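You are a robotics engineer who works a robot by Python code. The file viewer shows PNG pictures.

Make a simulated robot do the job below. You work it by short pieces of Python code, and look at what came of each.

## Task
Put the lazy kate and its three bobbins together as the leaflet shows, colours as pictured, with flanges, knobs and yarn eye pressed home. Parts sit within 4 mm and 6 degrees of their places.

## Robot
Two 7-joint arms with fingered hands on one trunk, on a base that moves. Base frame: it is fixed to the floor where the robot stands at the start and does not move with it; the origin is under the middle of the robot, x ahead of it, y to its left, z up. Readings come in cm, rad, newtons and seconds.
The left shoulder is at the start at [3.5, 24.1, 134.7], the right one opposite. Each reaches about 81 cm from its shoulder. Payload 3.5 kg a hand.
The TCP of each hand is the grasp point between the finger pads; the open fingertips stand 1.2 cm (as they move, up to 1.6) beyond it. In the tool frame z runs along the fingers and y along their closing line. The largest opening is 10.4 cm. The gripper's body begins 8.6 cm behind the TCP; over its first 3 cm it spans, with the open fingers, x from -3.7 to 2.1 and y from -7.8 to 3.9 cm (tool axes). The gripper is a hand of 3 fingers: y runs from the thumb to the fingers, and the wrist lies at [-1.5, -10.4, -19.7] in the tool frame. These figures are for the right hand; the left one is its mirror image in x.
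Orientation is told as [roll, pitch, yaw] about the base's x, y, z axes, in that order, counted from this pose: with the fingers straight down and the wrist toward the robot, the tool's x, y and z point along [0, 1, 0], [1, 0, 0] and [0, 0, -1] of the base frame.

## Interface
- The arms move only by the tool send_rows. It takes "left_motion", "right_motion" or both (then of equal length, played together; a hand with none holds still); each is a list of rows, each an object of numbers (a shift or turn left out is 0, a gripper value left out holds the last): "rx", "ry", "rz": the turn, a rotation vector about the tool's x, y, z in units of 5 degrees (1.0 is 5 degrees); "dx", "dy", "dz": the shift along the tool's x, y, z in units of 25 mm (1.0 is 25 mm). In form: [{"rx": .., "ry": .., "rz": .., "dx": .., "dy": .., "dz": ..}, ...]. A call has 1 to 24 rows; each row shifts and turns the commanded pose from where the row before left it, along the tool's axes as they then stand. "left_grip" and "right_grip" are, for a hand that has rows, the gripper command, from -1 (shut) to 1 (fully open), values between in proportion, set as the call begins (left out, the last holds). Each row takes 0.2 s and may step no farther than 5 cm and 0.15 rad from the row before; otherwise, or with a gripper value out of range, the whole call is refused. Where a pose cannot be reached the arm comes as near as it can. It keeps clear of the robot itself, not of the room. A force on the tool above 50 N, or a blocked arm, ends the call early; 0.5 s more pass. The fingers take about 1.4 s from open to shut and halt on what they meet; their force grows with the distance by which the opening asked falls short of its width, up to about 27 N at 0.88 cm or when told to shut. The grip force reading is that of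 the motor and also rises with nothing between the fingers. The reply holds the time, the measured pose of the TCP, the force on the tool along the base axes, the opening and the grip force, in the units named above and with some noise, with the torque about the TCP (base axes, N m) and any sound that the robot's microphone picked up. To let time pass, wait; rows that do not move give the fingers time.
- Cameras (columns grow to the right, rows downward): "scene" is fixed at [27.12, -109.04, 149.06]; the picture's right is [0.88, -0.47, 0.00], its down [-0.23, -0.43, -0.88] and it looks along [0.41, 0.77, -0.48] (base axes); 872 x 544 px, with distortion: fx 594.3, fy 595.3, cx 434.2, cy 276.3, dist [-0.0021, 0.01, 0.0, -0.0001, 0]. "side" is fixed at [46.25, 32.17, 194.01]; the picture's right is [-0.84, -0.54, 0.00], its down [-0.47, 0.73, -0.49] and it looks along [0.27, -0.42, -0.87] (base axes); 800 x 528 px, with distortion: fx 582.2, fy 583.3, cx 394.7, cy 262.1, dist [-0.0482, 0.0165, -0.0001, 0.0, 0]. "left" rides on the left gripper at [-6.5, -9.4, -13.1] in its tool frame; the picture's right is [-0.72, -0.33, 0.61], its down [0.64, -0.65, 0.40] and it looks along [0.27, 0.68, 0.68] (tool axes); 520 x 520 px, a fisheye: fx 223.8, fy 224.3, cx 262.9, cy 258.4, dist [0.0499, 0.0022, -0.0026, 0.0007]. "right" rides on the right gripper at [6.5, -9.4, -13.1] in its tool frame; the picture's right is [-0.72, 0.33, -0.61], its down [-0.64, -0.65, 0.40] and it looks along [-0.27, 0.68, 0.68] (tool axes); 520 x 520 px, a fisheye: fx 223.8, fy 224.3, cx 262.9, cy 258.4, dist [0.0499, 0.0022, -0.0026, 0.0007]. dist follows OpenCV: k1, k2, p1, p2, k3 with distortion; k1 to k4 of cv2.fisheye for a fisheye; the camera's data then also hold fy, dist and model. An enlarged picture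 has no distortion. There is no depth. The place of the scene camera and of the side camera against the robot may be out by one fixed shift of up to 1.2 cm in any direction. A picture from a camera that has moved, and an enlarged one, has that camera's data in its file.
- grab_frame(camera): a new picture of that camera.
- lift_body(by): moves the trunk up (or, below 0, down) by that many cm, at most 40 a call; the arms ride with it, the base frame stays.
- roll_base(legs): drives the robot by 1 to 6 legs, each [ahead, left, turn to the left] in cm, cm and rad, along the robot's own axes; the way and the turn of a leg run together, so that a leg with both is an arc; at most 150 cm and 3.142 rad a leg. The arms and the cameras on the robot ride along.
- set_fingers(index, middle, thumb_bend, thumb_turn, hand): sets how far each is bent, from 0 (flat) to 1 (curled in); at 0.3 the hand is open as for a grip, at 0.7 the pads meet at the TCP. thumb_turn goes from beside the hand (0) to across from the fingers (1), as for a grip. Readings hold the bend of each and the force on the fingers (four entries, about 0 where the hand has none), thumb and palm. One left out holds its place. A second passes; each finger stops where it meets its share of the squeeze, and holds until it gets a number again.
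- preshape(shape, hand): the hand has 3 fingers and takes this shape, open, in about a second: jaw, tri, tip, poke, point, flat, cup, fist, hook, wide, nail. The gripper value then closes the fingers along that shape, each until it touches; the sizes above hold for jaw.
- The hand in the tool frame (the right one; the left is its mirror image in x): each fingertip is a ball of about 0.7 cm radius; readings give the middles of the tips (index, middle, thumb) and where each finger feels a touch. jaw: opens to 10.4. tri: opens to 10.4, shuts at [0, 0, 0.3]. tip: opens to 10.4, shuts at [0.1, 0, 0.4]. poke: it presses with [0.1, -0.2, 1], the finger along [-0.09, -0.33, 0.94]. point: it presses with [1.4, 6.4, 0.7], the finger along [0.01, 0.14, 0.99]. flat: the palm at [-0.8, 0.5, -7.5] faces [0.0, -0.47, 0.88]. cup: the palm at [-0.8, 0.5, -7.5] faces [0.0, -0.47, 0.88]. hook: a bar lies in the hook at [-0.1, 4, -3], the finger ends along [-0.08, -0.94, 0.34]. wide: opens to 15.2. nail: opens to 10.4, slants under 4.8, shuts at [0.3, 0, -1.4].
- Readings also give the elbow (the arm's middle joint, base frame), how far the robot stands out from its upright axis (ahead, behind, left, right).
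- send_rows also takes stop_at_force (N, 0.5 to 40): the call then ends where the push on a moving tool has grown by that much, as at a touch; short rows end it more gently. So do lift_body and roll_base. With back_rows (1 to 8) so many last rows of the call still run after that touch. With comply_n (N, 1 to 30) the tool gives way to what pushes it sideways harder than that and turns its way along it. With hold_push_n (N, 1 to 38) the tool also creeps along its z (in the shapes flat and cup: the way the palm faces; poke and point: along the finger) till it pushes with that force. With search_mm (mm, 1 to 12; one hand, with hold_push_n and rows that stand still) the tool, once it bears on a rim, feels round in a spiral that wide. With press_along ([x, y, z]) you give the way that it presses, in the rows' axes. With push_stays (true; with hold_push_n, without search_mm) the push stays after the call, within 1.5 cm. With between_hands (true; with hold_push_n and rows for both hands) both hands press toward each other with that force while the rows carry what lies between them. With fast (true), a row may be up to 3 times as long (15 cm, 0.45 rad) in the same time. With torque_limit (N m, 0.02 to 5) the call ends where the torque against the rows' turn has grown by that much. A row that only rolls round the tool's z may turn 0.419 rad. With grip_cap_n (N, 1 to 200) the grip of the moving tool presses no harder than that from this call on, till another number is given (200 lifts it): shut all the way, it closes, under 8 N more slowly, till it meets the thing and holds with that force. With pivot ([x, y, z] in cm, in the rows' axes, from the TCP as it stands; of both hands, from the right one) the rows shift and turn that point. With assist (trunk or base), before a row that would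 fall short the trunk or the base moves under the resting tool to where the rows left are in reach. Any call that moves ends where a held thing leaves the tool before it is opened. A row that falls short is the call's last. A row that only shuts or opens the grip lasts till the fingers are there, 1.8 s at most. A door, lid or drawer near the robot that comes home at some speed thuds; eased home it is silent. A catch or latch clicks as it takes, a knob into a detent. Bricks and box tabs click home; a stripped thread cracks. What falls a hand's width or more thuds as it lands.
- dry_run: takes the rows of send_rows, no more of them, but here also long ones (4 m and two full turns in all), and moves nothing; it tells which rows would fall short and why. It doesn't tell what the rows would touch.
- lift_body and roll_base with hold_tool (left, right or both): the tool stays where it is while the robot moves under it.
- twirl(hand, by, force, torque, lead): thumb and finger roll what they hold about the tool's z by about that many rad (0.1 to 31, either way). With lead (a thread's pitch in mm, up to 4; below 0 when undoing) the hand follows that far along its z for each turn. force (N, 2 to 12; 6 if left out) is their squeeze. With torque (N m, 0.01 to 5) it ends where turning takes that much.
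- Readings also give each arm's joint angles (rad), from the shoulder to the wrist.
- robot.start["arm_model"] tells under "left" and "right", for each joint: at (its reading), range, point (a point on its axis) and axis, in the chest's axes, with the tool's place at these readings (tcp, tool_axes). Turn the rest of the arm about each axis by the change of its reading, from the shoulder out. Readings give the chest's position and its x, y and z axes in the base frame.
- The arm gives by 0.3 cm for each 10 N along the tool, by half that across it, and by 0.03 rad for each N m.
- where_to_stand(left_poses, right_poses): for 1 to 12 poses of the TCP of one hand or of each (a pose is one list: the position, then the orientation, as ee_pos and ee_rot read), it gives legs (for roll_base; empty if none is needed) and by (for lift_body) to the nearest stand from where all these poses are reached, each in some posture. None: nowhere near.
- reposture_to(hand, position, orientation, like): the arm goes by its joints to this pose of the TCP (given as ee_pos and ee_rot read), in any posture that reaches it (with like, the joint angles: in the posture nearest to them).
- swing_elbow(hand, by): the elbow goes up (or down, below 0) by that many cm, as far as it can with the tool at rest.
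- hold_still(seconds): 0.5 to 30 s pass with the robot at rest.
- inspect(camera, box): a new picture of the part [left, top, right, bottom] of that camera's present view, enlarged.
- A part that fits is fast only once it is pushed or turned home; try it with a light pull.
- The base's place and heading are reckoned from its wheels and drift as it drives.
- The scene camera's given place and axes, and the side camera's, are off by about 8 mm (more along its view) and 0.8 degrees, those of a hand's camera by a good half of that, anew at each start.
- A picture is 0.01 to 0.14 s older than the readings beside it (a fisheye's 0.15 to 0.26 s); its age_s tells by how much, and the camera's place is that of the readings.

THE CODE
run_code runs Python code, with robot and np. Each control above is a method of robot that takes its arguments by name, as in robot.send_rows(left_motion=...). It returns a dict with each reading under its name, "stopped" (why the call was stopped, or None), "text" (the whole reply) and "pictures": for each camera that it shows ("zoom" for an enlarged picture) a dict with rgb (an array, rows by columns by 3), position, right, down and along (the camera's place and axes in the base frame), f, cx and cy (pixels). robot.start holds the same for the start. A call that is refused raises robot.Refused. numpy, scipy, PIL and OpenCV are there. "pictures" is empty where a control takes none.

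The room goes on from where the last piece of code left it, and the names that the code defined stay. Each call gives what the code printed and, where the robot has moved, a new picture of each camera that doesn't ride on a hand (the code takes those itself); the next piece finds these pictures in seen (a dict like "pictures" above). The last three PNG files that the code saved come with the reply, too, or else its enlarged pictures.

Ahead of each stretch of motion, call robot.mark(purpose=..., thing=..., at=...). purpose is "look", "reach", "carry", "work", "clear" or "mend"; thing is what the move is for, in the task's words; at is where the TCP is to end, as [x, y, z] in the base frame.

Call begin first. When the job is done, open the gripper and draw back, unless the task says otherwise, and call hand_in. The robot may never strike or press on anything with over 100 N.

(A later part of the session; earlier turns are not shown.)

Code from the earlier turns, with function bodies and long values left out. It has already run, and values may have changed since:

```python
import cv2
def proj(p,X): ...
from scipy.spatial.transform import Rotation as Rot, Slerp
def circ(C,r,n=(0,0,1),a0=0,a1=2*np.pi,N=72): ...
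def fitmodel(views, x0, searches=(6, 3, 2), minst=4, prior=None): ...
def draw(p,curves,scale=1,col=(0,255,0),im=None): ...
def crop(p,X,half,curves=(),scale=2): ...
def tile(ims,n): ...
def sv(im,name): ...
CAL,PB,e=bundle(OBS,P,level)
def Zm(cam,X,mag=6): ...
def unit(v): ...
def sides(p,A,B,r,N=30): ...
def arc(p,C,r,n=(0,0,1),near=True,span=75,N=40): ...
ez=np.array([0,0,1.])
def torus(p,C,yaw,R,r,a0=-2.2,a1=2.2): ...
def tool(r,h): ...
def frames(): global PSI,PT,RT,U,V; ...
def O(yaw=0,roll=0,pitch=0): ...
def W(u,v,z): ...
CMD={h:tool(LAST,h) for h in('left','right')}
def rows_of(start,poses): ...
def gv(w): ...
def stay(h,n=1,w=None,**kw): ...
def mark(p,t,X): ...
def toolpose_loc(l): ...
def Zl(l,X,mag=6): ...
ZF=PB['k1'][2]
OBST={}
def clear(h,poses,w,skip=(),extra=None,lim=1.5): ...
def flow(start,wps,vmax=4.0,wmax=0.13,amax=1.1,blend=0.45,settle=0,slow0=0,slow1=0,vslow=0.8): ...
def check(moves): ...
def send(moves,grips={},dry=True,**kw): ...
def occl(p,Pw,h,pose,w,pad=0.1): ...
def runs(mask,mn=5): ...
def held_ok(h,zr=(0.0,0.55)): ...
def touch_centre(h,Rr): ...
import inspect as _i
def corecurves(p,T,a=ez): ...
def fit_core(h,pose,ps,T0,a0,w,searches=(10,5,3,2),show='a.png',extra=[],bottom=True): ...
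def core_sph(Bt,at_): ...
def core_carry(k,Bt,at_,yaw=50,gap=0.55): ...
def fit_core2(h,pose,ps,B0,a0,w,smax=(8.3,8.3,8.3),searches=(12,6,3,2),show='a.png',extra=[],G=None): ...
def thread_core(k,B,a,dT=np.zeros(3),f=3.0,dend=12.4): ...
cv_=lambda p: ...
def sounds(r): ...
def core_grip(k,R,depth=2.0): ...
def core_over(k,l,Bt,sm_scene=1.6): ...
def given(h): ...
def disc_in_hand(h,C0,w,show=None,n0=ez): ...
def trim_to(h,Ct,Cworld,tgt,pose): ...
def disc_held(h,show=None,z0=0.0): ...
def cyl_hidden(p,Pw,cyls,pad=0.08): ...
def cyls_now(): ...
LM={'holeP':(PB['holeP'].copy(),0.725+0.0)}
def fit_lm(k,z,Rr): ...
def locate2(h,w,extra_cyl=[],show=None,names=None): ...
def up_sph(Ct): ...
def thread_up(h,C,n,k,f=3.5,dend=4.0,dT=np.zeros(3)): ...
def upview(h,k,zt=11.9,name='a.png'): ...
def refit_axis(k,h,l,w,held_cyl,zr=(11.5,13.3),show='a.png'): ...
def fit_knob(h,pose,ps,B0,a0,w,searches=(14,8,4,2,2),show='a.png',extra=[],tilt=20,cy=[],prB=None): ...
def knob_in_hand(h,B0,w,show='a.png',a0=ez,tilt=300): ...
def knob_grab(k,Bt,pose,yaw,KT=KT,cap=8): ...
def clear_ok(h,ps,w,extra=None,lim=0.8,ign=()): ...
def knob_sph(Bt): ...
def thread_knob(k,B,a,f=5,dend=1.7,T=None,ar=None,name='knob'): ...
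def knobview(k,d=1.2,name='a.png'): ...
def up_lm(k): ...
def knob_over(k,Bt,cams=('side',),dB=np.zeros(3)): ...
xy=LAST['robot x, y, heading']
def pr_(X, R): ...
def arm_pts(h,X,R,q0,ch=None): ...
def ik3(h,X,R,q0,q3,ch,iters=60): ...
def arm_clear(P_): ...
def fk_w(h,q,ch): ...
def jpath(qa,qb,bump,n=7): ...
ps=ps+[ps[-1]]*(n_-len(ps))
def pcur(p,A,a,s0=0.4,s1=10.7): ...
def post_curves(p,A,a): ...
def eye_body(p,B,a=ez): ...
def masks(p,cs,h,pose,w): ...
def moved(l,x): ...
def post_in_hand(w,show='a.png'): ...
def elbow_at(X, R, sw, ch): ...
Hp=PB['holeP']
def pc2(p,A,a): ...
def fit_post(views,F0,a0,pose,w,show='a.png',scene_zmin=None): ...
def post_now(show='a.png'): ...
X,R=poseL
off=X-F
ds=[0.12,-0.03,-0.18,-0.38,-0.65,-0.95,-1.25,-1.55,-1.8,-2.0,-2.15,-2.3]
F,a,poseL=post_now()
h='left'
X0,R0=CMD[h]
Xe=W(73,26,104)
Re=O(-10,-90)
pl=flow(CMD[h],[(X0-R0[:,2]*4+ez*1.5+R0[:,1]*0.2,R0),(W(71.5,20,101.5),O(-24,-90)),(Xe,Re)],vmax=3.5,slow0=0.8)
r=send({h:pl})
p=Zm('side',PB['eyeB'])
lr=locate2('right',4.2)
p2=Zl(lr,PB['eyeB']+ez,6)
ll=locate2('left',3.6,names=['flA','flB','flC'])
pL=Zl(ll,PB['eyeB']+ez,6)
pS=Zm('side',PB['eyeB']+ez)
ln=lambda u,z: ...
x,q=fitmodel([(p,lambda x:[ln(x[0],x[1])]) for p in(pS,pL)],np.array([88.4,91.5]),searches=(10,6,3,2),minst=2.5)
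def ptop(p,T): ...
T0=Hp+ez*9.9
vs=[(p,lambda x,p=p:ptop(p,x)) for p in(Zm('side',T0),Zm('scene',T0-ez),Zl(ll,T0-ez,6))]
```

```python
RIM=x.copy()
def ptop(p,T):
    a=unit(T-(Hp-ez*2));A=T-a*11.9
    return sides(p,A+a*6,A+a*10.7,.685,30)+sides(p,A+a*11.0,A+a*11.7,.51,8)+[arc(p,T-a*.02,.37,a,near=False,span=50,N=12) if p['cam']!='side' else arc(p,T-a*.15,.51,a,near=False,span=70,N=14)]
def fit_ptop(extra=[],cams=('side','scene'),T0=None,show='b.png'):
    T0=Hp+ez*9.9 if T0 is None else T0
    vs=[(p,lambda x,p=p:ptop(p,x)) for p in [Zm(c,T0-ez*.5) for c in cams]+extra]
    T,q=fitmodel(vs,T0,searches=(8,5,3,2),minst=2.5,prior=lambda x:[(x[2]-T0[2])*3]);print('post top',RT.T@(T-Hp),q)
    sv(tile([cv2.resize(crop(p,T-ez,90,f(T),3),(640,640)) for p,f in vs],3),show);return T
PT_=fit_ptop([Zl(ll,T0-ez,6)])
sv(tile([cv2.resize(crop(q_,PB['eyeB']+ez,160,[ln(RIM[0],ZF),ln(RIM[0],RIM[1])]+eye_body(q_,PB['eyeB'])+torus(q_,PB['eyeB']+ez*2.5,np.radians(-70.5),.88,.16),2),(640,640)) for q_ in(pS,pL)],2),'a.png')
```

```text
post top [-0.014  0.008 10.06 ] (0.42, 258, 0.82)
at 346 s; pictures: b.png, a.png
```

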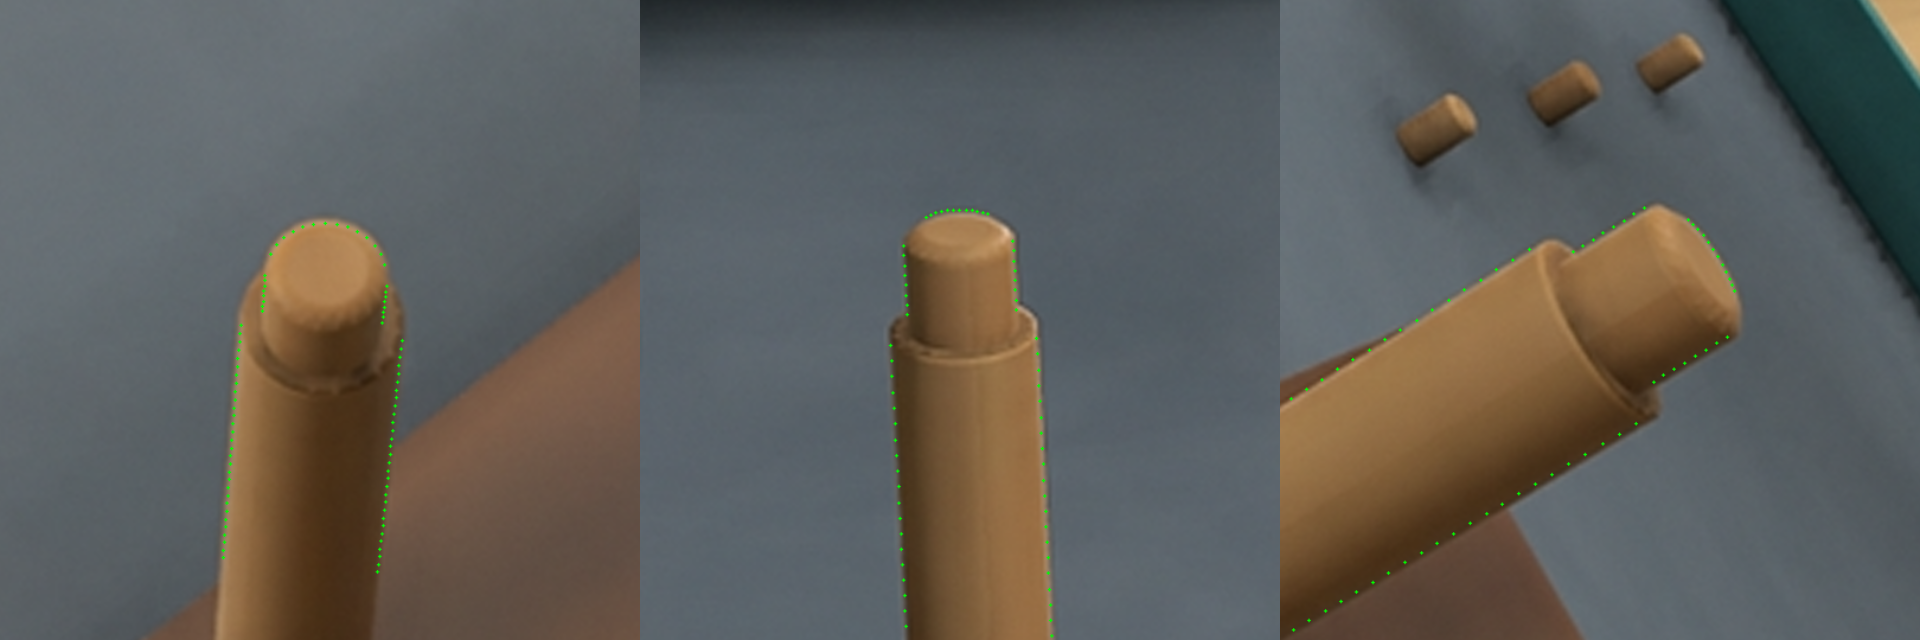

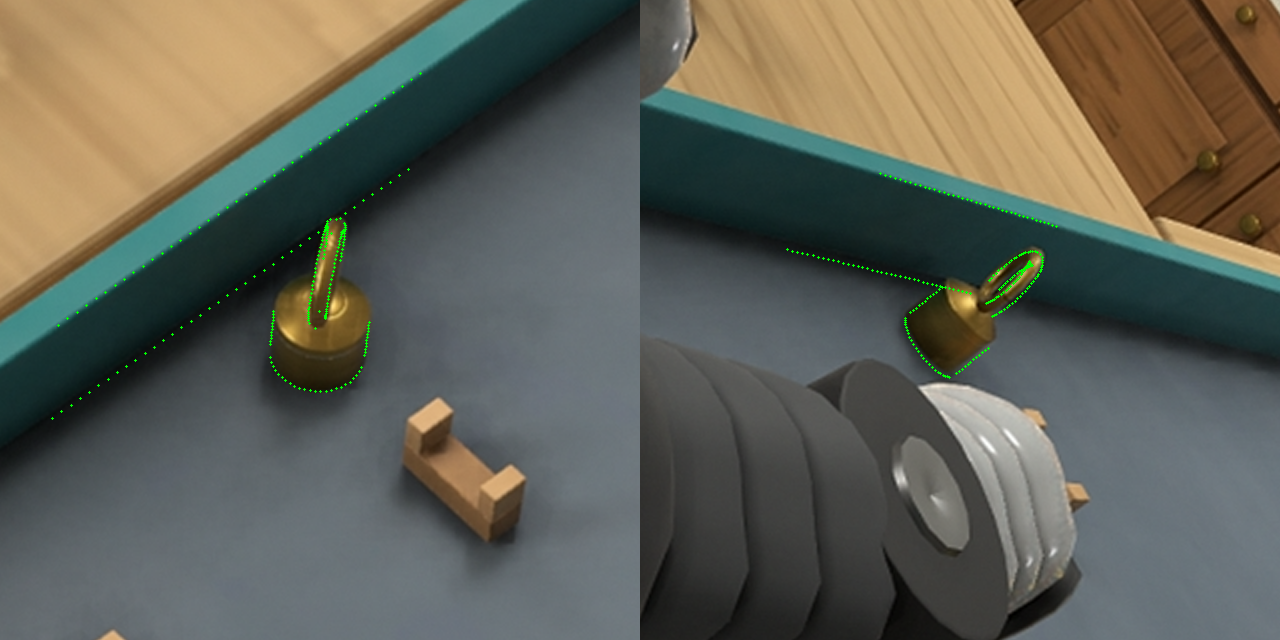

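```python
src_c=_i.getsource(clear).replace("('farrim',(88.2,-45,80),(89.2,50,91.1))","('farrim',(88.25,-45,80),(89.3,50,91.7))");exec(src_c)
th=0.33
b=np.array([xy[0],xy[1],0.]);Rz=Rot.from_rotvec([0,0,th]).as_matrix()
pred={k:(b+Rz@(CMD[k][0]-b),Rz@CMD[k][1]) for k in CMD}
print({k:RT.T@v[0] for k,v in pred.items()})
sw=[(b+Rot.from_rotvec([0,0,t]).as_matrix()@(CMD['right'][0]-b),Rot.from_rotvec([0,0,t]).as_matrix()@CMD['right'][1]) for t in np.linspace(0,th+0.03,10)]
clear_ok('right',sw,4.2,lim=1.4)
mark('reach','yarn eye',pred['right'][0])
r=robot.roll_base(legs=[[0.0,0.0,th]])
LAST=r
print(r['stopped'],sounds(r),r['robot x, y, heading'],r['chest position'])
for k in CMD: CMD[k]=tool(r,k);print(k,RT.T@CMD[k][0])
lr=given('right');p=Zl(lr,PB['eyeB']+ez*1.5,6);pS=Zm('side',CMD['right'][0])
X,R=CMD['right'];tips=[circ(X+R@np.array(t),.72,pS['along'],N=24) for t in r['right_fingertips']]
sv(tile([cv2.resize(draw(p,eye_body(p,PB['eyeB'])+torus(p,PB['eyeB']+ez*2.5,np.radians(-70.5),.88,.16),1),(640,640)),cv2.resize(crop(pS,X,160,tips,2),(640,640))],2),'a.png')
```

```text
{'left': array([ 61.498,  40.42 , 104.   ]), 'right': array([ 84.401, -14.1  ,  96.   ])}
clearance right {}
None [] [21.96, -8.01, 0.021] [25.06, -8.18, 128.18]
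left [ 61.59   40.503 104.02 ]
right [ 84.422 -14.055  96.04 ]
at 347 s; pictures: scene, side, a.png
```

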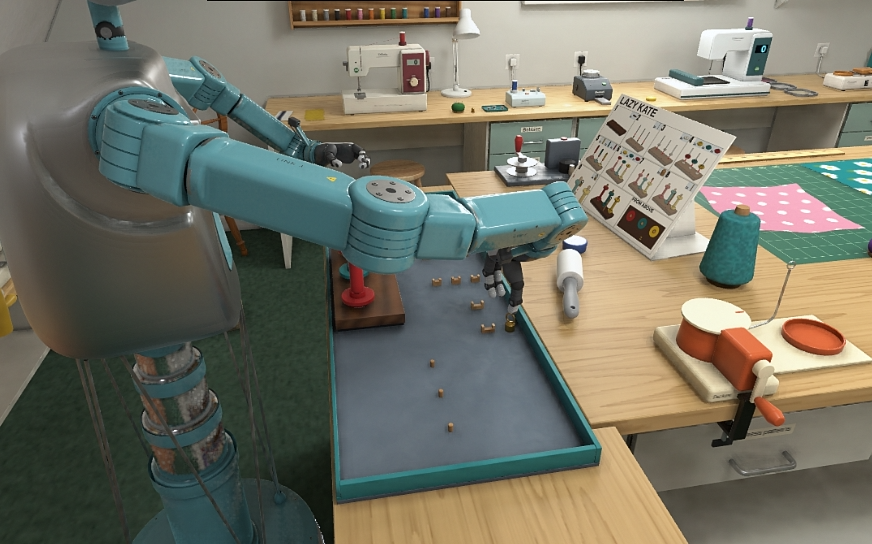

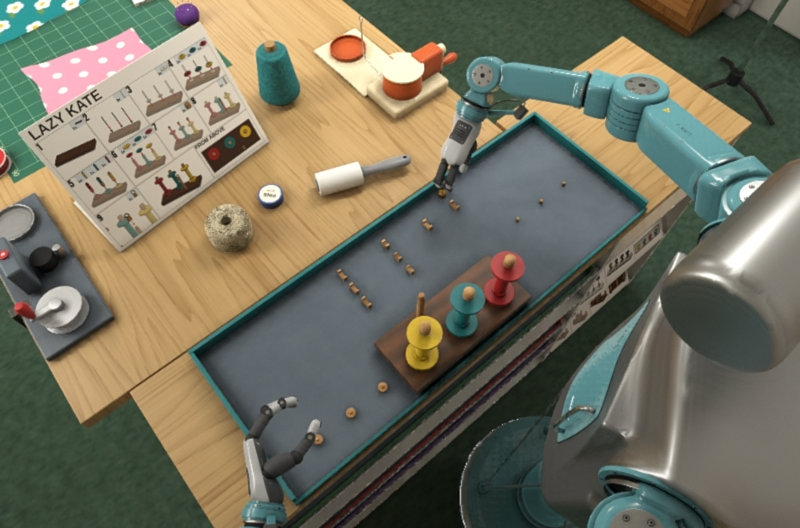

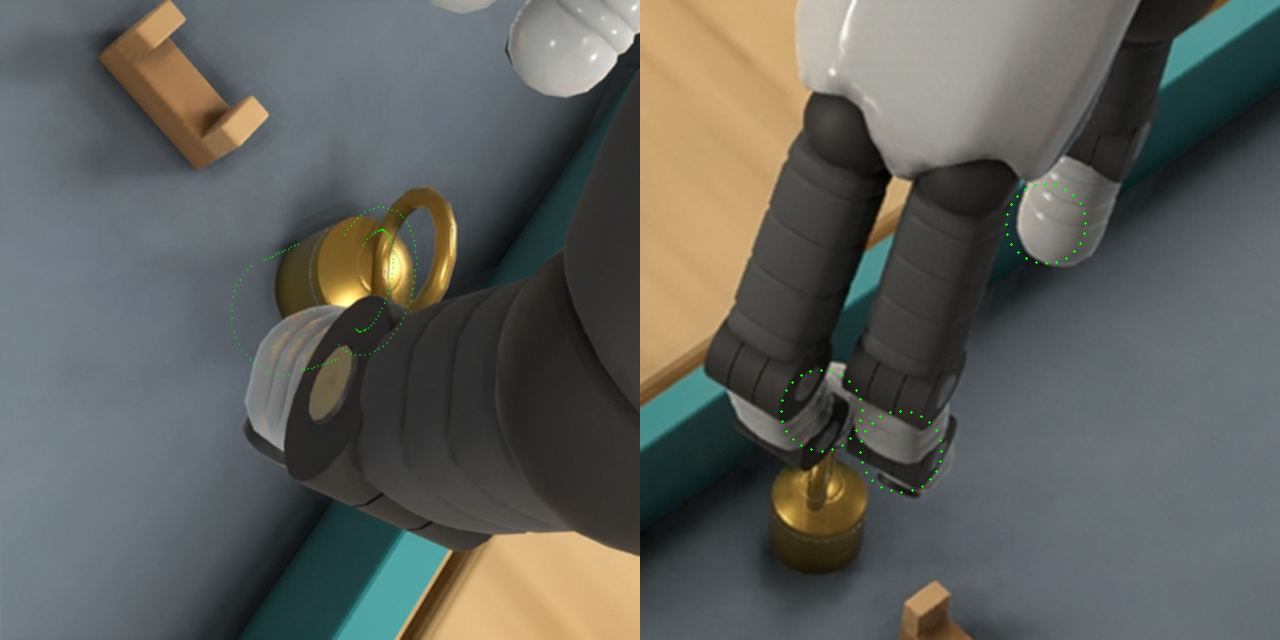

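```python
h='right'
EYAW=np.radians(-70.5)
def ring(p,B,a,e,a0=-2.4,a1=2.4):
    t=np.linspace(a0,a1,60);C=B+a*2.5
    c=C+.88*(np.outer(np.sin(t),e)+np.outer(np.cos(t),a));tg=np.outer(np.cos(t),e)-np.outer(np.sin(t),a)
    n=np.cross(tg,p['position']-c);n/=np.linalg.norm(n,axis=1)[:,None]
    return [c+.16*n,c-.16*n]
e0=np.array([np.cos(EYAW),np.sin(EYAW),0])
l=given(h);pose=toolpose_loc(l);print(RT.T@pose[0],l['full'].get('age_s'))
full=l['full']
cv=[circ(LM[k][0],LM[k][1],N=40) for k in LM]+eye_body(full,PB['eyeB'])+[np.array([W(RIM[0],v,RIM[1]) for v in np.linspace(-40,30,80)])]
p=Zl(l,PB['eyeB']+ez*1.5,6);p2=Zl(l,PB['holeC']+ez*6,3)
sv(tile([cv2.resize(draw(full,cv,2),(640,640)),cv2.resize(draw(p,eye_body(p,PB['eyeB'])+ring(p,PB['eyeB'],ez,e0),1),(640,640)),cv2.resize(draw(p2,cv[:7],1),(640,640))],3),'a.png')
```

```text
[ 84.447 -14.055  96.028] 0.178
at 347 s; pictures: a.png
```

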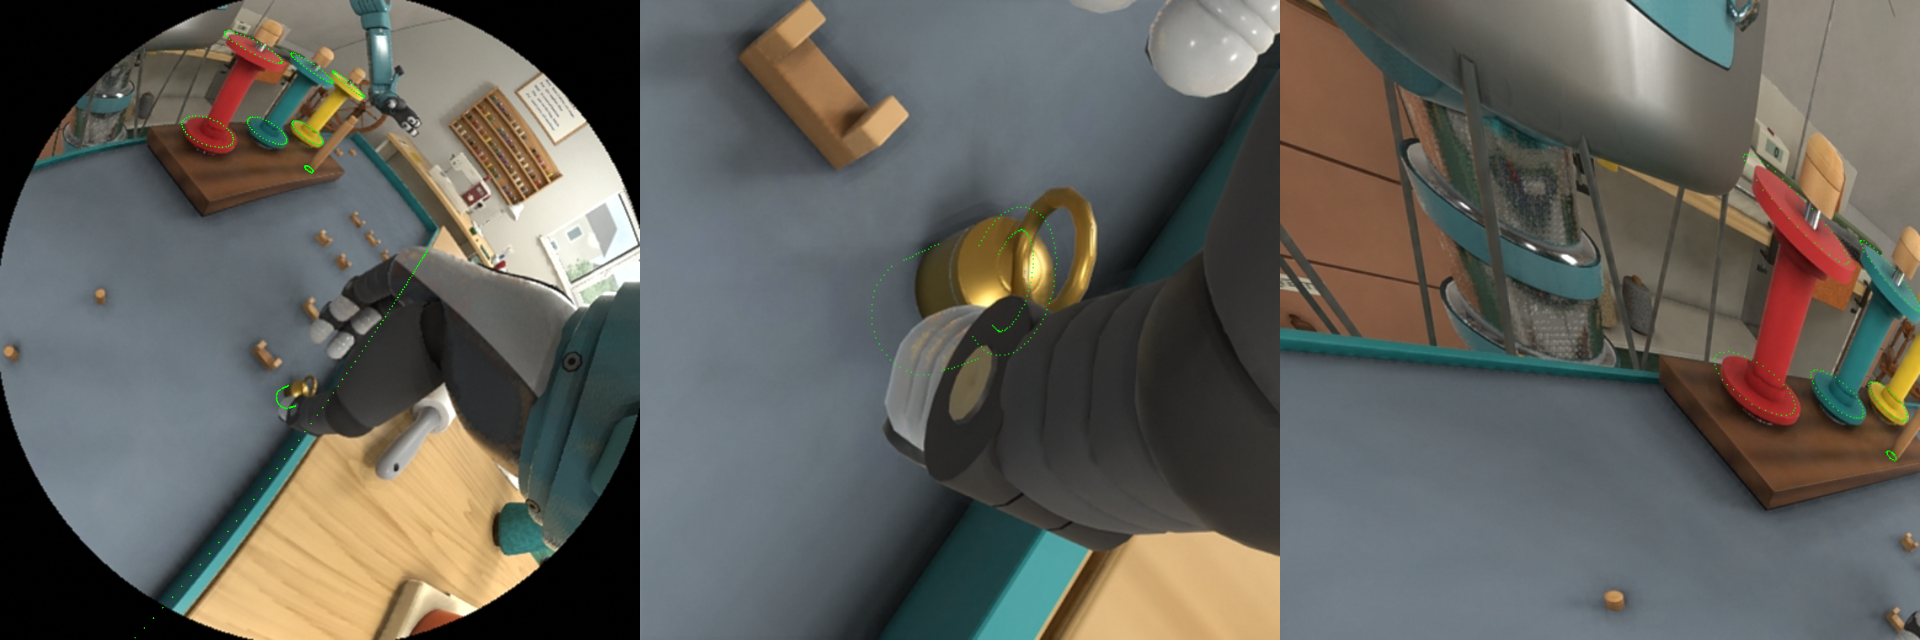

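```python
ET=np.array([-0.1,-0.05,1.28]);RgE=O(100);XgE=PB['eyeB']-RgE@ET
for yaw in(95,100,105):
    R_=O(yaw);X_=PB['eyeB']-R_@ET;sv_=CMD[h];CMD[h]=(X_+ez*3,R_);clear(h,[(X_,R_)],2.9,lim=1.0);CMD[h]=sv_
ps=flow(CMD[h],[(XgE+ez*3.5,RgE)],vmax=1.5,wmax=0.05,settle=2)
print(len(ps),check({h:ps+[(XgE,RgE)]}))
mark('reach','yarn eye',XgE)
r=send({h:ps},{h:gv(3.0)})
def fit_eye(h,pose,ps,B0,a0,yaw0,w,searches=(14,8,4,2,2),show='a.png',extra=[],tilt=40,prB=2,pryaw=2):
    def ax(x):
        a=unit(a0+x[3]*U+x[4]*V);e=np.array([np.cos(x[5]),np.sin(x[5]),0]);return x[:3],a,unit(e-a*(e@a))
    def curves(x,p):
        B,a,e=ax(x);return sides(p,B+a*.1,B+a*1.2,.89,12)+[arc(p,B,.89,a,span=80,N=30)]+ring(p,B,a,e,-2.2,2.2)
    x=np.r_[B0,0,0,yaw0];vs=[]
    for p in ps:
        idx=[];cs=curves(x,p);B,a,e=ax(x)
        for j,c in enumerate(cs):
            m=~occl(p,c,h,pose,w,pad=0.0)&~cyl_hidden(p,c,[c_ for c_ in cyls_now() if np.linalg.norm(c_[0]-Hp)>1])
            if j>=3:
                uv=proj(p,c);st=np.linalg.norm(np.gradient(uv,axis=0),axis=1);m&=st>0.45*st.max()
            idx+=[(j,r_) for r_ in runs(m)]
        if idx: vs.append((p,lambda x,p=p,idx=idx:(lambda cs:[cs[j][r_] for j,r_ in idx])(curves(x,p))))
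    x,q=fitmodel(vs,x,searches=searches,minst=2.0,prior=lambda x:np.r_[x[3:5]*tilt,(x[:3]-B0)*prB,(x[5]-yaw0)*pryaw])
    B,a,e=ax(x);X,R=pose;et=RT.T@e
    print('eye base',RT.T@B,'axis',RT.T@a,'ring at %.1f deg (tray)'%np.degrees(np.arctan2(et[1],et[0])),q,'in tool',R.T@(B-X),R.T@a,R.T@e)
    if show:
        ims=[]
        for p,f in vs:
            hp=np.linalg.norm(np.diff(proj(p,[B,B+p['right']]),axis=0))*(3.0)
            ims.append(cv2.resize(crop(p,B+a*1.4,hp,f(x)+extra,320/hp),(640,640)))
        sv(tile(ims,3),show)
    return B,a,e
def locate_eye(w,show='a.png',names=('flA','flB','flC','upC')):
    l=given(h);pose=toolpose_loc(l);vs=[]
    p=Zl(l,PB['eyeB']+ez*1.5,6);cs=eye_body(p,PB['eyeB'])+ring(p,PB['eyeB'],ez,e0,-2.2,2.2);idx=masks(p,cs,h,pose,w)
    mv=lambda c,x:c+x[:3]+np.cross(x[3:],c-l['pos'])
    vs.append((p,lambda x,cs=cs,idx=idx:[mv(cs[j][i],x) for j,i in idx]))
    for k in names:
        C0,Rr=LM[k];p=Zl(l,C0,6);cv=arc(p,C0,Rr,span=178,N=100);m=~cyl_hidden(p,cv,cyls_now())&~occl(p,cv,h,pose,w);ix=runs(m)
        if ix: vs.append((p,lambda x,cv=cv,ix=ix:[mv(cv[i],x) for i in ix]))
    p=Zl(l,W(RIM[0],-17,RIM[1]),4);c=np.array([W(RIM[0],v,RIM[1]) for v in np.linspace(-21,-14,50)]);ix=masks(p,[c],h,pose,w)
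    if ix: vs.append((p,lambda x,c=c,ix=ix:[mv(c[i],x) for j,i in ix]))
    x,q=fitmodel(vs,np.zeros(6),searches=(20,12,7,4,2,2),minst=2.5,prior=lambda x:np.r_[x[:3]*2,x[3:]*300])
    l2=moved(l,x);X,R=toolpose_loc(l2)
    print(q,'shift',RT.T@-x[:3],(x[3:]*1000).round(1),'TCP',RT.T@X,'minus reading',RT.T@(X-tool(LAST,h)[0]),'eye in tool',R.T@(PB['eyeB']-X))
    sv(tile([cv2.resize(draw(p_,f(x),1),(640,640)) for p_,f in vs],3),show);return l2
l=locate_eye(3.0)
```

```text
Traceback (most recent call last):
  File "code166", line 1, in <module>
    ET=np.array([-0.1,-0.05,1.28]);RgE=O(100);XgE=PB['eyeB']-RgE@ET
                                       ~^^^^^
  File "code24", line 21, in O
    def O(yaw=0,roll=0,pitch=0): return RT@ori(yaw,roll,pitch)
                                           ~~~^^^^^^^^^^^^^^^^
  File "code16", line 36, in ori
    def ori(yaw=0,roll=0,pitch=0): return Rz(rad(yaw))@Ry(rad(pitch))@Rx(rad(roll))@R00
                                          ~~^^^^^^^^^^
TypeError: 'numpy.ndarray' object is not callable
at 347 s; pictures: none, as the robot has not moved
```

```python
Rz=lambda a:Rot.from_rotvec([0,0,a]).as_matrix()
assert np.allclose(O(-10,-90),Re)
ET=np.array([-0.1,-0.05,1.28]);RgE=O(100);XgE=PB['eyeB']-RgE@ET
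for yaw in(95,100,105):
    R_=O(yaw);X_=PB['eyeB']-R_@ET;sv_=CMD[h];CMD[h]=(X_+ez*3,R_);clear(h,[(X_,R_)],2.9,lim=1.0);CMD[h]=sv_
ps=flow(CMD[h],[(XgE+ez*3.5,RgE)],vmax=1.5,wmax=0.05,settle=2)
assert check({h:ps+[(XgE,RgE)]})
mark('reach','yarn eye',XgE)
r=send({h:ps},{h:gv(3.0)})
def fit_eye(h,pose,ps,B0,a0,yaw0,w,searches=(14,8,4,2,2),show='a.png',extra=[],tilt=40,prB=2,pryaw=2):
    def ax(x):
        a=unit(a0+x[3]*U+x[4]*V);e=np.array([np.cos(x[5]),np.sin(x[5]),0]);return x[:3],a,unit(e-a*(e@a))
    def curves(x,p):
        B,a,e=ax(x);return sides(p,B+a*.1,B+a*1.2,.89,12)+[arc(p,B,.89,a,span=80,N=30)]+ring(p,B,a,e,-2.2,2.2)
    x=np.r_[B0,0,0,yaw0];vs=[]
    for p in ps:
        idx=[];cs=curves(x,p);B,a,e=ax(x)
        for j,c in enumerate(cs):
            m=~occl(p,c,h,pose,w,pad=0.0)&~cyl_hidden(p,c,[c_ for c_ in cyls_now() if np.linalg.norm(c_[0]-Hp)>1])
            if j>=3:
                uv=proj(p,c);st=np.linalg.norm(np.gradient(uv,axis=0),axis=1);m&=st>0.45*st.max()
            idx+=[(j,r_) for r_ in runs(m)]
        if idx: vs.append((p,lambda x,p=p,idx=idx:(lambda cs:[cs[j][r_] for j,r_ in idx])(curves(x,p))))
    x,q=fitmodel(vs,x,searches=searches,minst=2.0,prior=lambda x:np.r_[x[3:5]*tilt,(x[:3]-B0)*prB,(x[5]-yaw0)*pryaw])
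    B,a,e=ax(x);X,R=pose;et=RT.T@e
    print('eye base',RT.T@B,'axis',RT.T@a,'ring at %.1f deg (tray)'%np.degrees(np.arctan2(et[1],et[0])),q,'in tool',R.T@(B-X),R.T@a,R.T@e)
    if show:
        ims=[]
        for p,f in vs:
            hp=np.linalg.norm(np.diff(proj(p,[B,B+p['right']]),axis=0))*(3.0)
            ims.append(cv2.resize(crop(p,B+a*1.4,hp,f(x)+extra,320/hp),(640,640)))
        sv(tile(ims,3),show)
    return B,a,e
def locate_eye(w,show='a.png',names=('flA','flB','flC','upC')):
    l=given(h);pose=toolpose_loc(l);vs=[]
    p=Zl(l,PB['eyeB']+ez*1.5,6);cs=eye_body(p,PB['eyeB'])+ring(p,PB['eyeB'],ez,e0,-2.2,2.2);idx=masks(p,cs,h,pose,w)
    mv=lambda c,x:c+x[:3]+np.cross(x[3:],c-l['pos'])
    vs.append((p,lambda x,cs=cs,idx=idx:[mv(cs[j][i],x) for j,i in idx]))
    for k in names:
        C0,Rr=LM[k];p=Zl(l,C0,6);cv=arc(p,C0,Rr,span=178,N=100);m=~cyl_hidden(p,cv,cyls_now())&~occl(p,cv,h,pose,w);ix=runs(m)
        if ix: vs.append((p,lambda x,cv=cv,ix=ix:[mv(cv[i],x) for i in ix]))
    p=Zl(l,W(RIM[0],-17,RIM[1]),4);c=np.array([W(RIM[0],v,RIM[1]) for v in np.linspace(-21,-14,50)]);ix=masks(p,[c],h,pose,w)
    if ix: vs.append((p,lambda x,c=c,ix=ix:[mv(c[i],x) for j,i in ix]))
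    x,q=fitmodel(vs,np.zeros(6),searches=(20,12,7,4,2,2),minst=2.5,prior=lambda x:np.r_[x[:3]*2,x[3:]*300])
    l2=moved(l,x);X,R=toolpose_loc(l2)
    print(q,'shift',RT.T@-x[:3],(x[3:]*1000).round(1),'TCP',RT.T@X,'minus reading',RT.T@(X-tool(LAST,h)[0]),'eye in tool',R.T@(PB['eyeB']-X))
    sv(tile([cv2.resize(draw(p_,f(x),1),(640,640)) for p_,f in vs],3),show);return l2
l=locate_eye(3.0)
```

```text
clearance right {'eye': (0.3, 0, [0.0, -2.2, 0.3]), 'floor': (0.13, 0, [-1.1, 2.2, 0.4]), 'farrim': (0.37, 0, [-1.3, 4.2, -1.8])}
clearance right {'eye': (0.3, 0, [0.0, -2.2, 0.3]), 'floor': (0.13, 0, [-1.1, 2.2, 0.4]), 'farrim': (0.69, 0, [0.0, -3.0, -1.6])}
clearance right {'eye': (0.3, 0, [0.0, -2.2, 0.3]), 'floor': (0.13, 0, [-1.1, 2.2, 0.4]), 'farrim': (0.43, 0, [0.0, -3.0, -1.6])}
   off [-0.041 -0.113 -0.031] [3.4 3.7 1.7]
right t 348.2 stop None uvz [ 86.045 -12.879  93.52 ] rpy [  0.2  -0.2 100.1] F [-0.643  1.056  1.3  ] T [-0.006  0.019  0.   ] w 2.97 gf 0.0
   tips [[0.57, 2.21, 0.38], [-1.04, 2.21, 0.36], [-0.07, -2.2, 0.3]] ff [0.0, 0.0, 0.0, 0.0, 0.0, 0.1] q [1.262, 0.696, -1.325, 0.808, 2.026, -1.264, -1.499]
   >> left_mean force: [-0.77, -0.06, 0.18]
   >> right_mean force: [0.18, -0.03, -0.21]
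   >> right joints allow a turn about the tool's z of: [0.873, -0.175]
(0.33, 401, 0.83) shift [-0.067  0.027  0.09 ] [-0.3  1.8  0.5] TCP [ 85.929 -12.683  93.59 ] minus reading [-0.116  0.196  0.07 ] eye in tool [-0.239 -0.174  4.818]
at 348 s; pictures: scene, side, a.png
```

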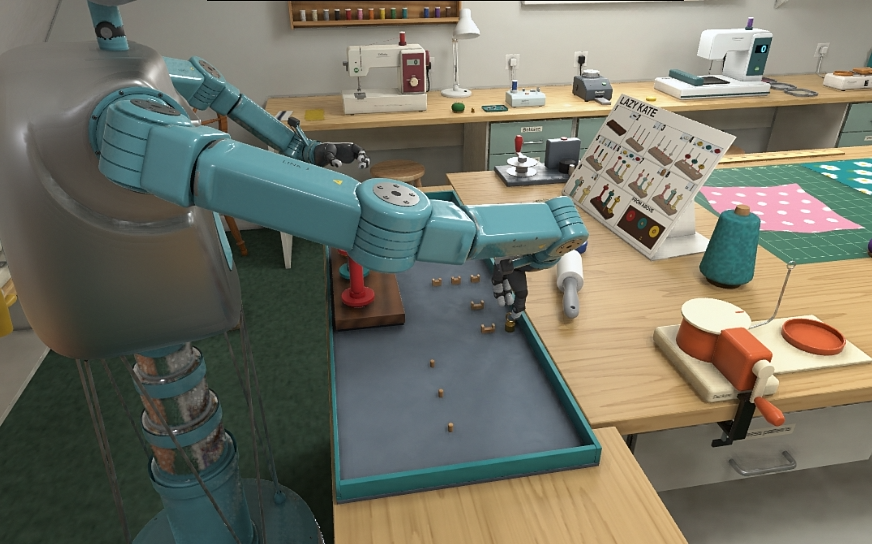

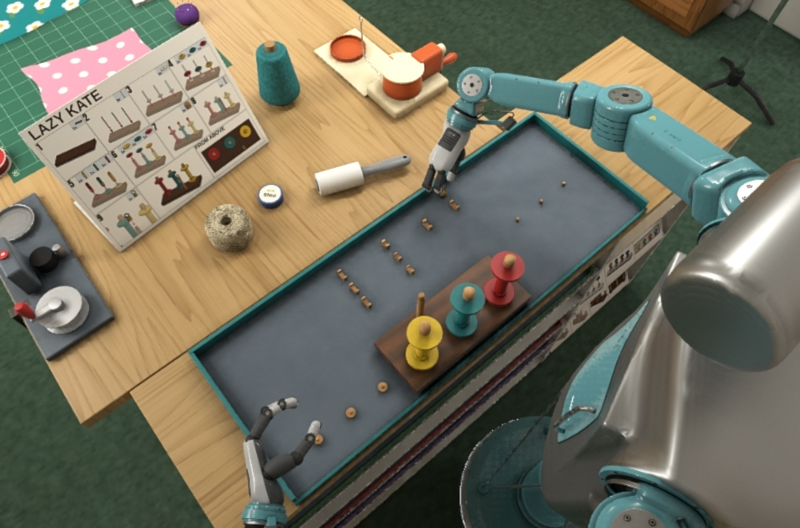

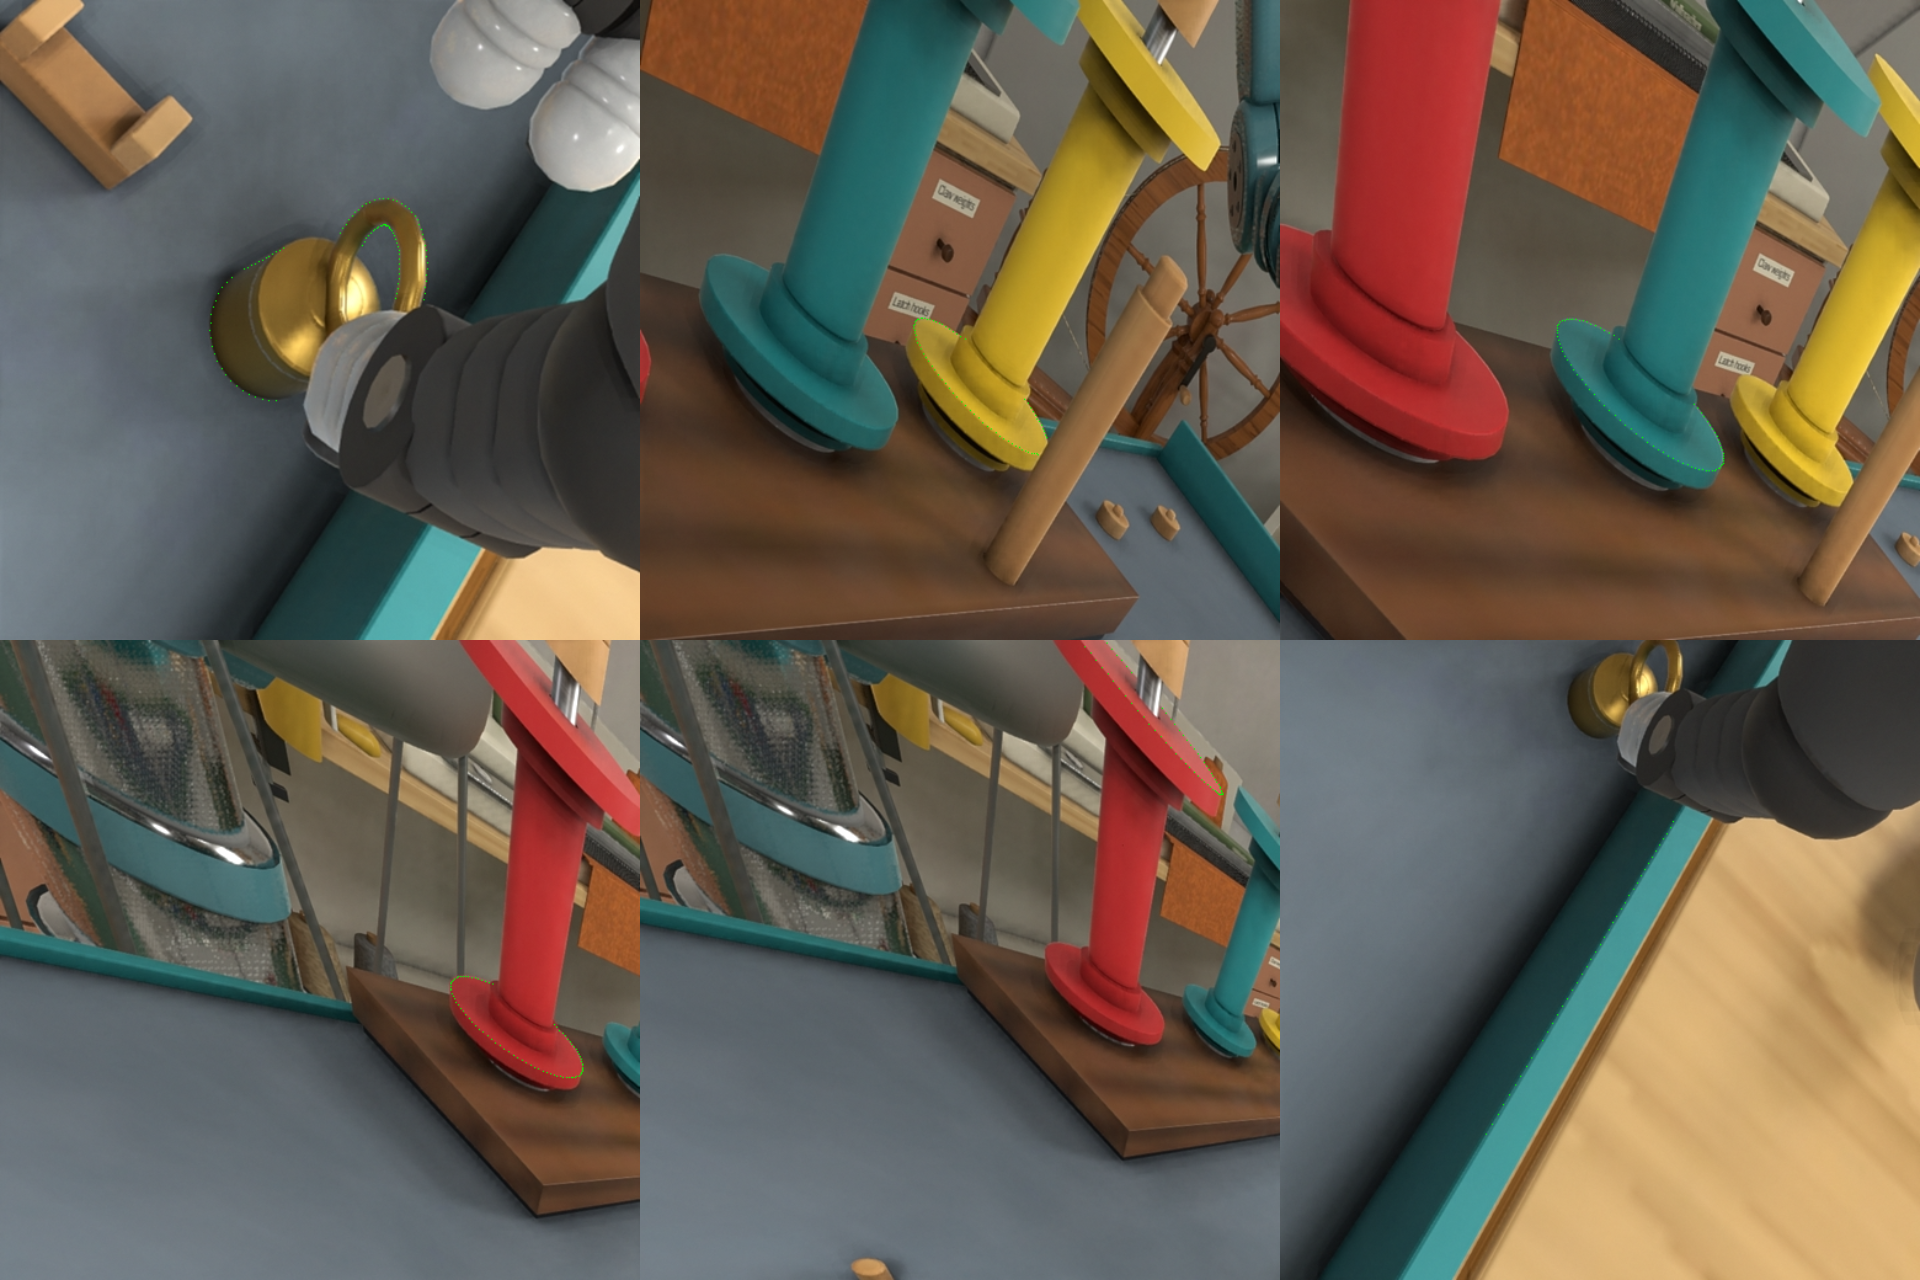

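```python
CMD[h]=toolpose_loc(l)
ps=flow(CMD[h],[(XgE+ez*2.4,RgE),(XgE+ez*0.12,RgE)],vmax=0.7,settle=2)
r=send({h:ps})
l=locate_eye(3.0)
```

```text
off [ 0.108 -0.088  0.029] [3.4 3.7 1.7]
right t 349.9 stop None uvz [ 86.195 -12.853  90.2  ] rpy [  0.2  -0.2 100.1] F [ 0.382  0.119 -0.2  ] T [0.016 0.015 0.   ] w 2.96 gf 0.1
   tips [[0.57, 2.21, 0.38], [-1.04, 2.21, 0.36], [-0.07, -2.2, 0.3]] ff [0.1, 0.1, 0.1, 0.1, 0.0, 0.0] q [1.215, 0.618, -1.302, 0.653, 2.026, -1.26, -1.606]
   >> left_mean force: [-0.37, -0.09, -0.19]
   >> right_mean force: [-0.2, 0.14, 0.06]
   >> right joints allow a turn about the tool's z of: [0.698, 0.0]
(0.41, 340, 0.77) shift [-0.039  0.065  0.085] [ 0.7 -0.4 -2.6] TCP [ 86.161 -12.715  90.211] minus reading [-0.033  0.139  0.011] eye in tool [-0.019 -0.092  1.439]
at 350 s; pictures: scene, side, a.png
```

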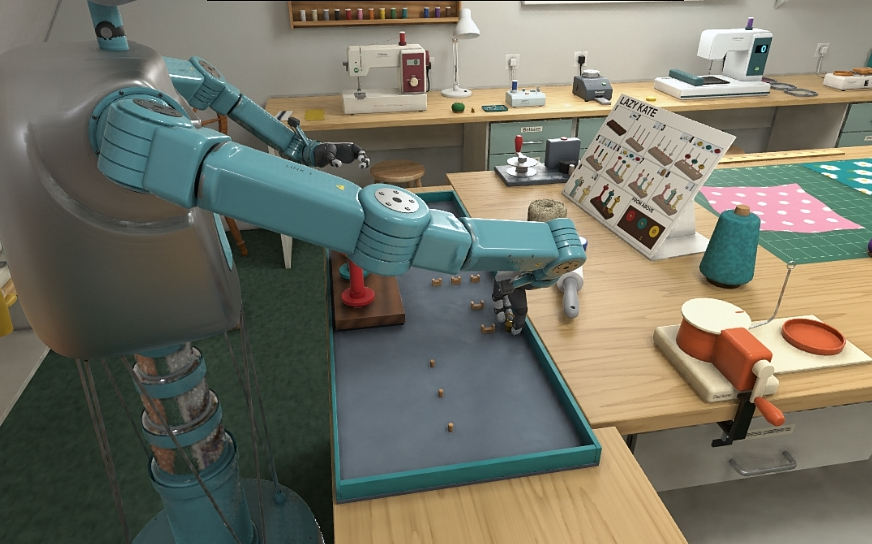

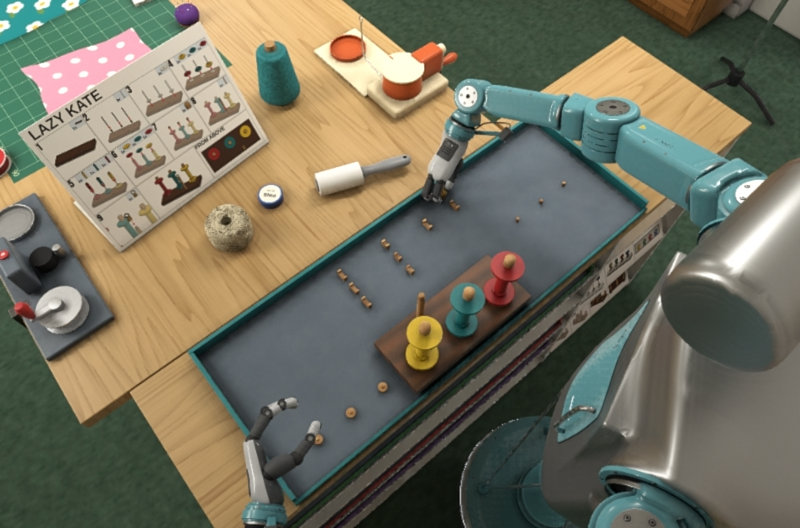

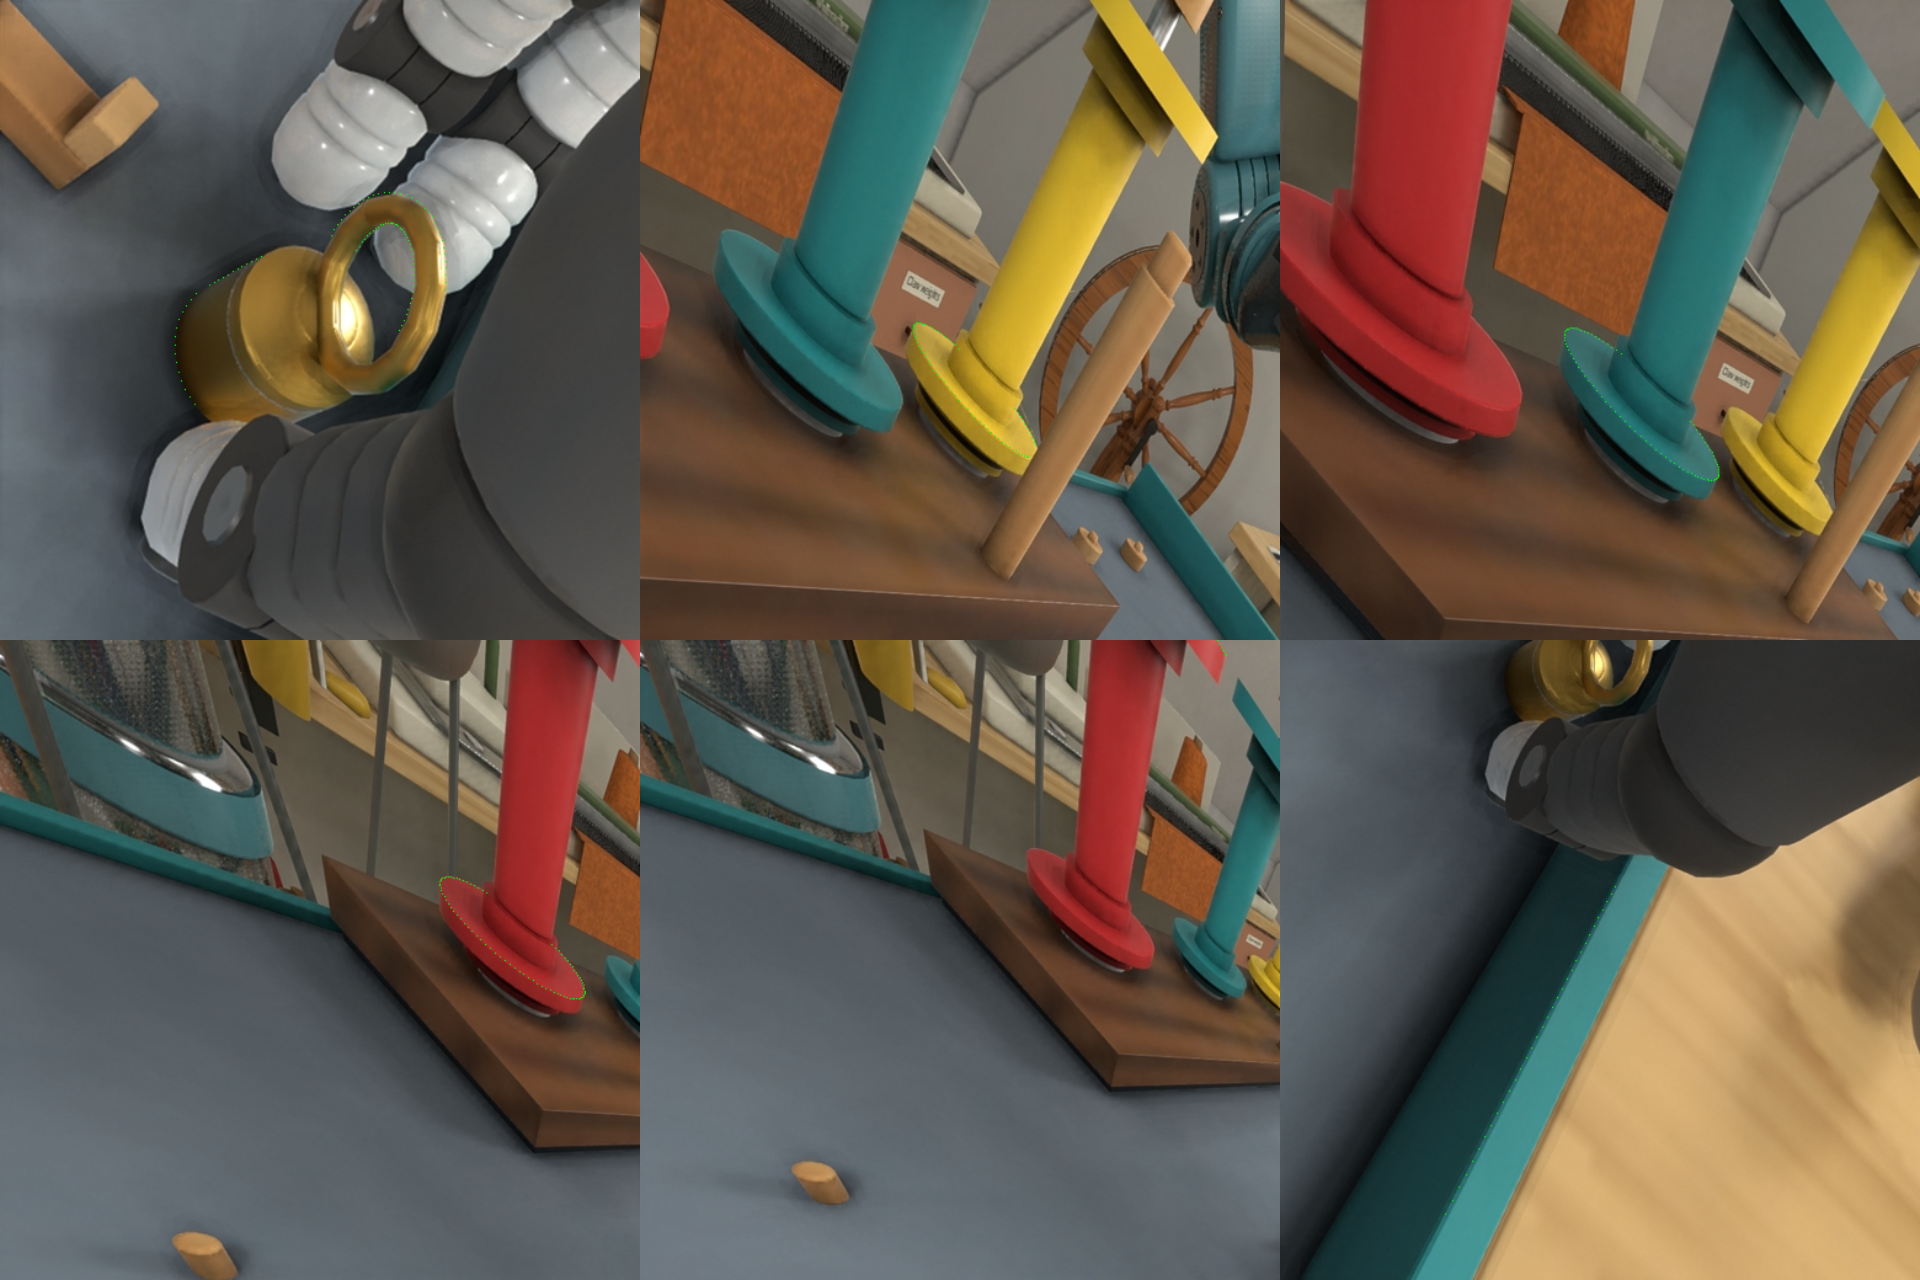

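```python
X,R=CMD[h]=toolpose_loc(l)
g=(X+R@np.array([0.06,-0.02,0.14]),R)
r=send({h:[g,g]},{h:gv(0)},grip_cap_n=8)
if r[h+'_finger forces'][4]<4.4: r=stay(h,2)
held_ok(h);tc=touch_centre(h,0.87);print(tc)
l=given(h);X,R=pose=toolpose_loc(l)
B0=X+R@np.array([tc[0],tc[1]-.03,1.3])
B,a,e=fit_eye(h,pose,[Zl(l,B0+ez*1.5,6)],B0,ez,EYAW,1.1,prB=6,tilt=60,searches=(16,10,6,3,2,2))
```

```text
off [ 0.078 -0.175 -0.051] [ 0.   1.7 -2. ]
right t 350.8 stop None uvz [ 86.184 -12.92   90.02 ] rpy [  0.2  -0.2 100.1] F [ 0.024 -0.412  0.9  ] T [-0.003  0.01   0.02 ] w 1.14 gf 0.0
   tips [[0.68, 1.24, 0.47], [-1.09, 1.18, 0.4], [-0.05, -1.49, 0.28]] ff [1.4, 0.2, 0.0, 0.0, 1.4, 0.1] q [1.213, 0.62, -1.302, 0.653, 2.026, -1.258, -1.607]
   >> right_touch: [[0.32, 0.8, 0.49], -, [-0.07, -0.88, 0.29]]
   >> right joints allow a turn about the tool's z of: [0.698, 0.0]
   off [ 0.075 -0.165 -0.071] [ 0.   1.7 -2. ]
right t 351.7 stop None uvz [ 86.181 -12.91   90.   ] rpy [  0.2  -0.2 100.1] F [0.388 0.435 0.7  ] T [ 0.004  0.022 -0.03 ] w 0.98 gf 6.0
   tips [[0.54, 1.17, 0.43], [-1.1, 1.0, 0.45], [-0.05, -1.49, 0.28]] ff [5.0, 1.7, 0.0, 0.0, 6.1, 0.0] q [1.211, 0.618, -1.302, 0.653, 2.025, -1.258, -1.607]
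   >> left_mean force: [-0.1, -0.16, 0.01]
   >> right_mean force: [0.18, -0.07, 1.22]
   >> right_touch: [[0.45, 0.68, 0.34], [-0.63, 0.67, 0.31], [-0.12, -0.91, 0.27]]
   >> right joints allow a turn about the tool's z of: [0.698, 0.0]
[-0.085 -0.022]
eye base [ 86.323 -12.789  88.753] axis [-0.015  0.001  1.   ] ring at -54.3 deg (tray) (0.39, 60, 0.75) in tool [-0.108 -0.042  1.296] [ 0.015  0.007 -1.   ] [-0.432 -0.902 -0.013]
at 352 s; pictures: scene, side, a.png
```

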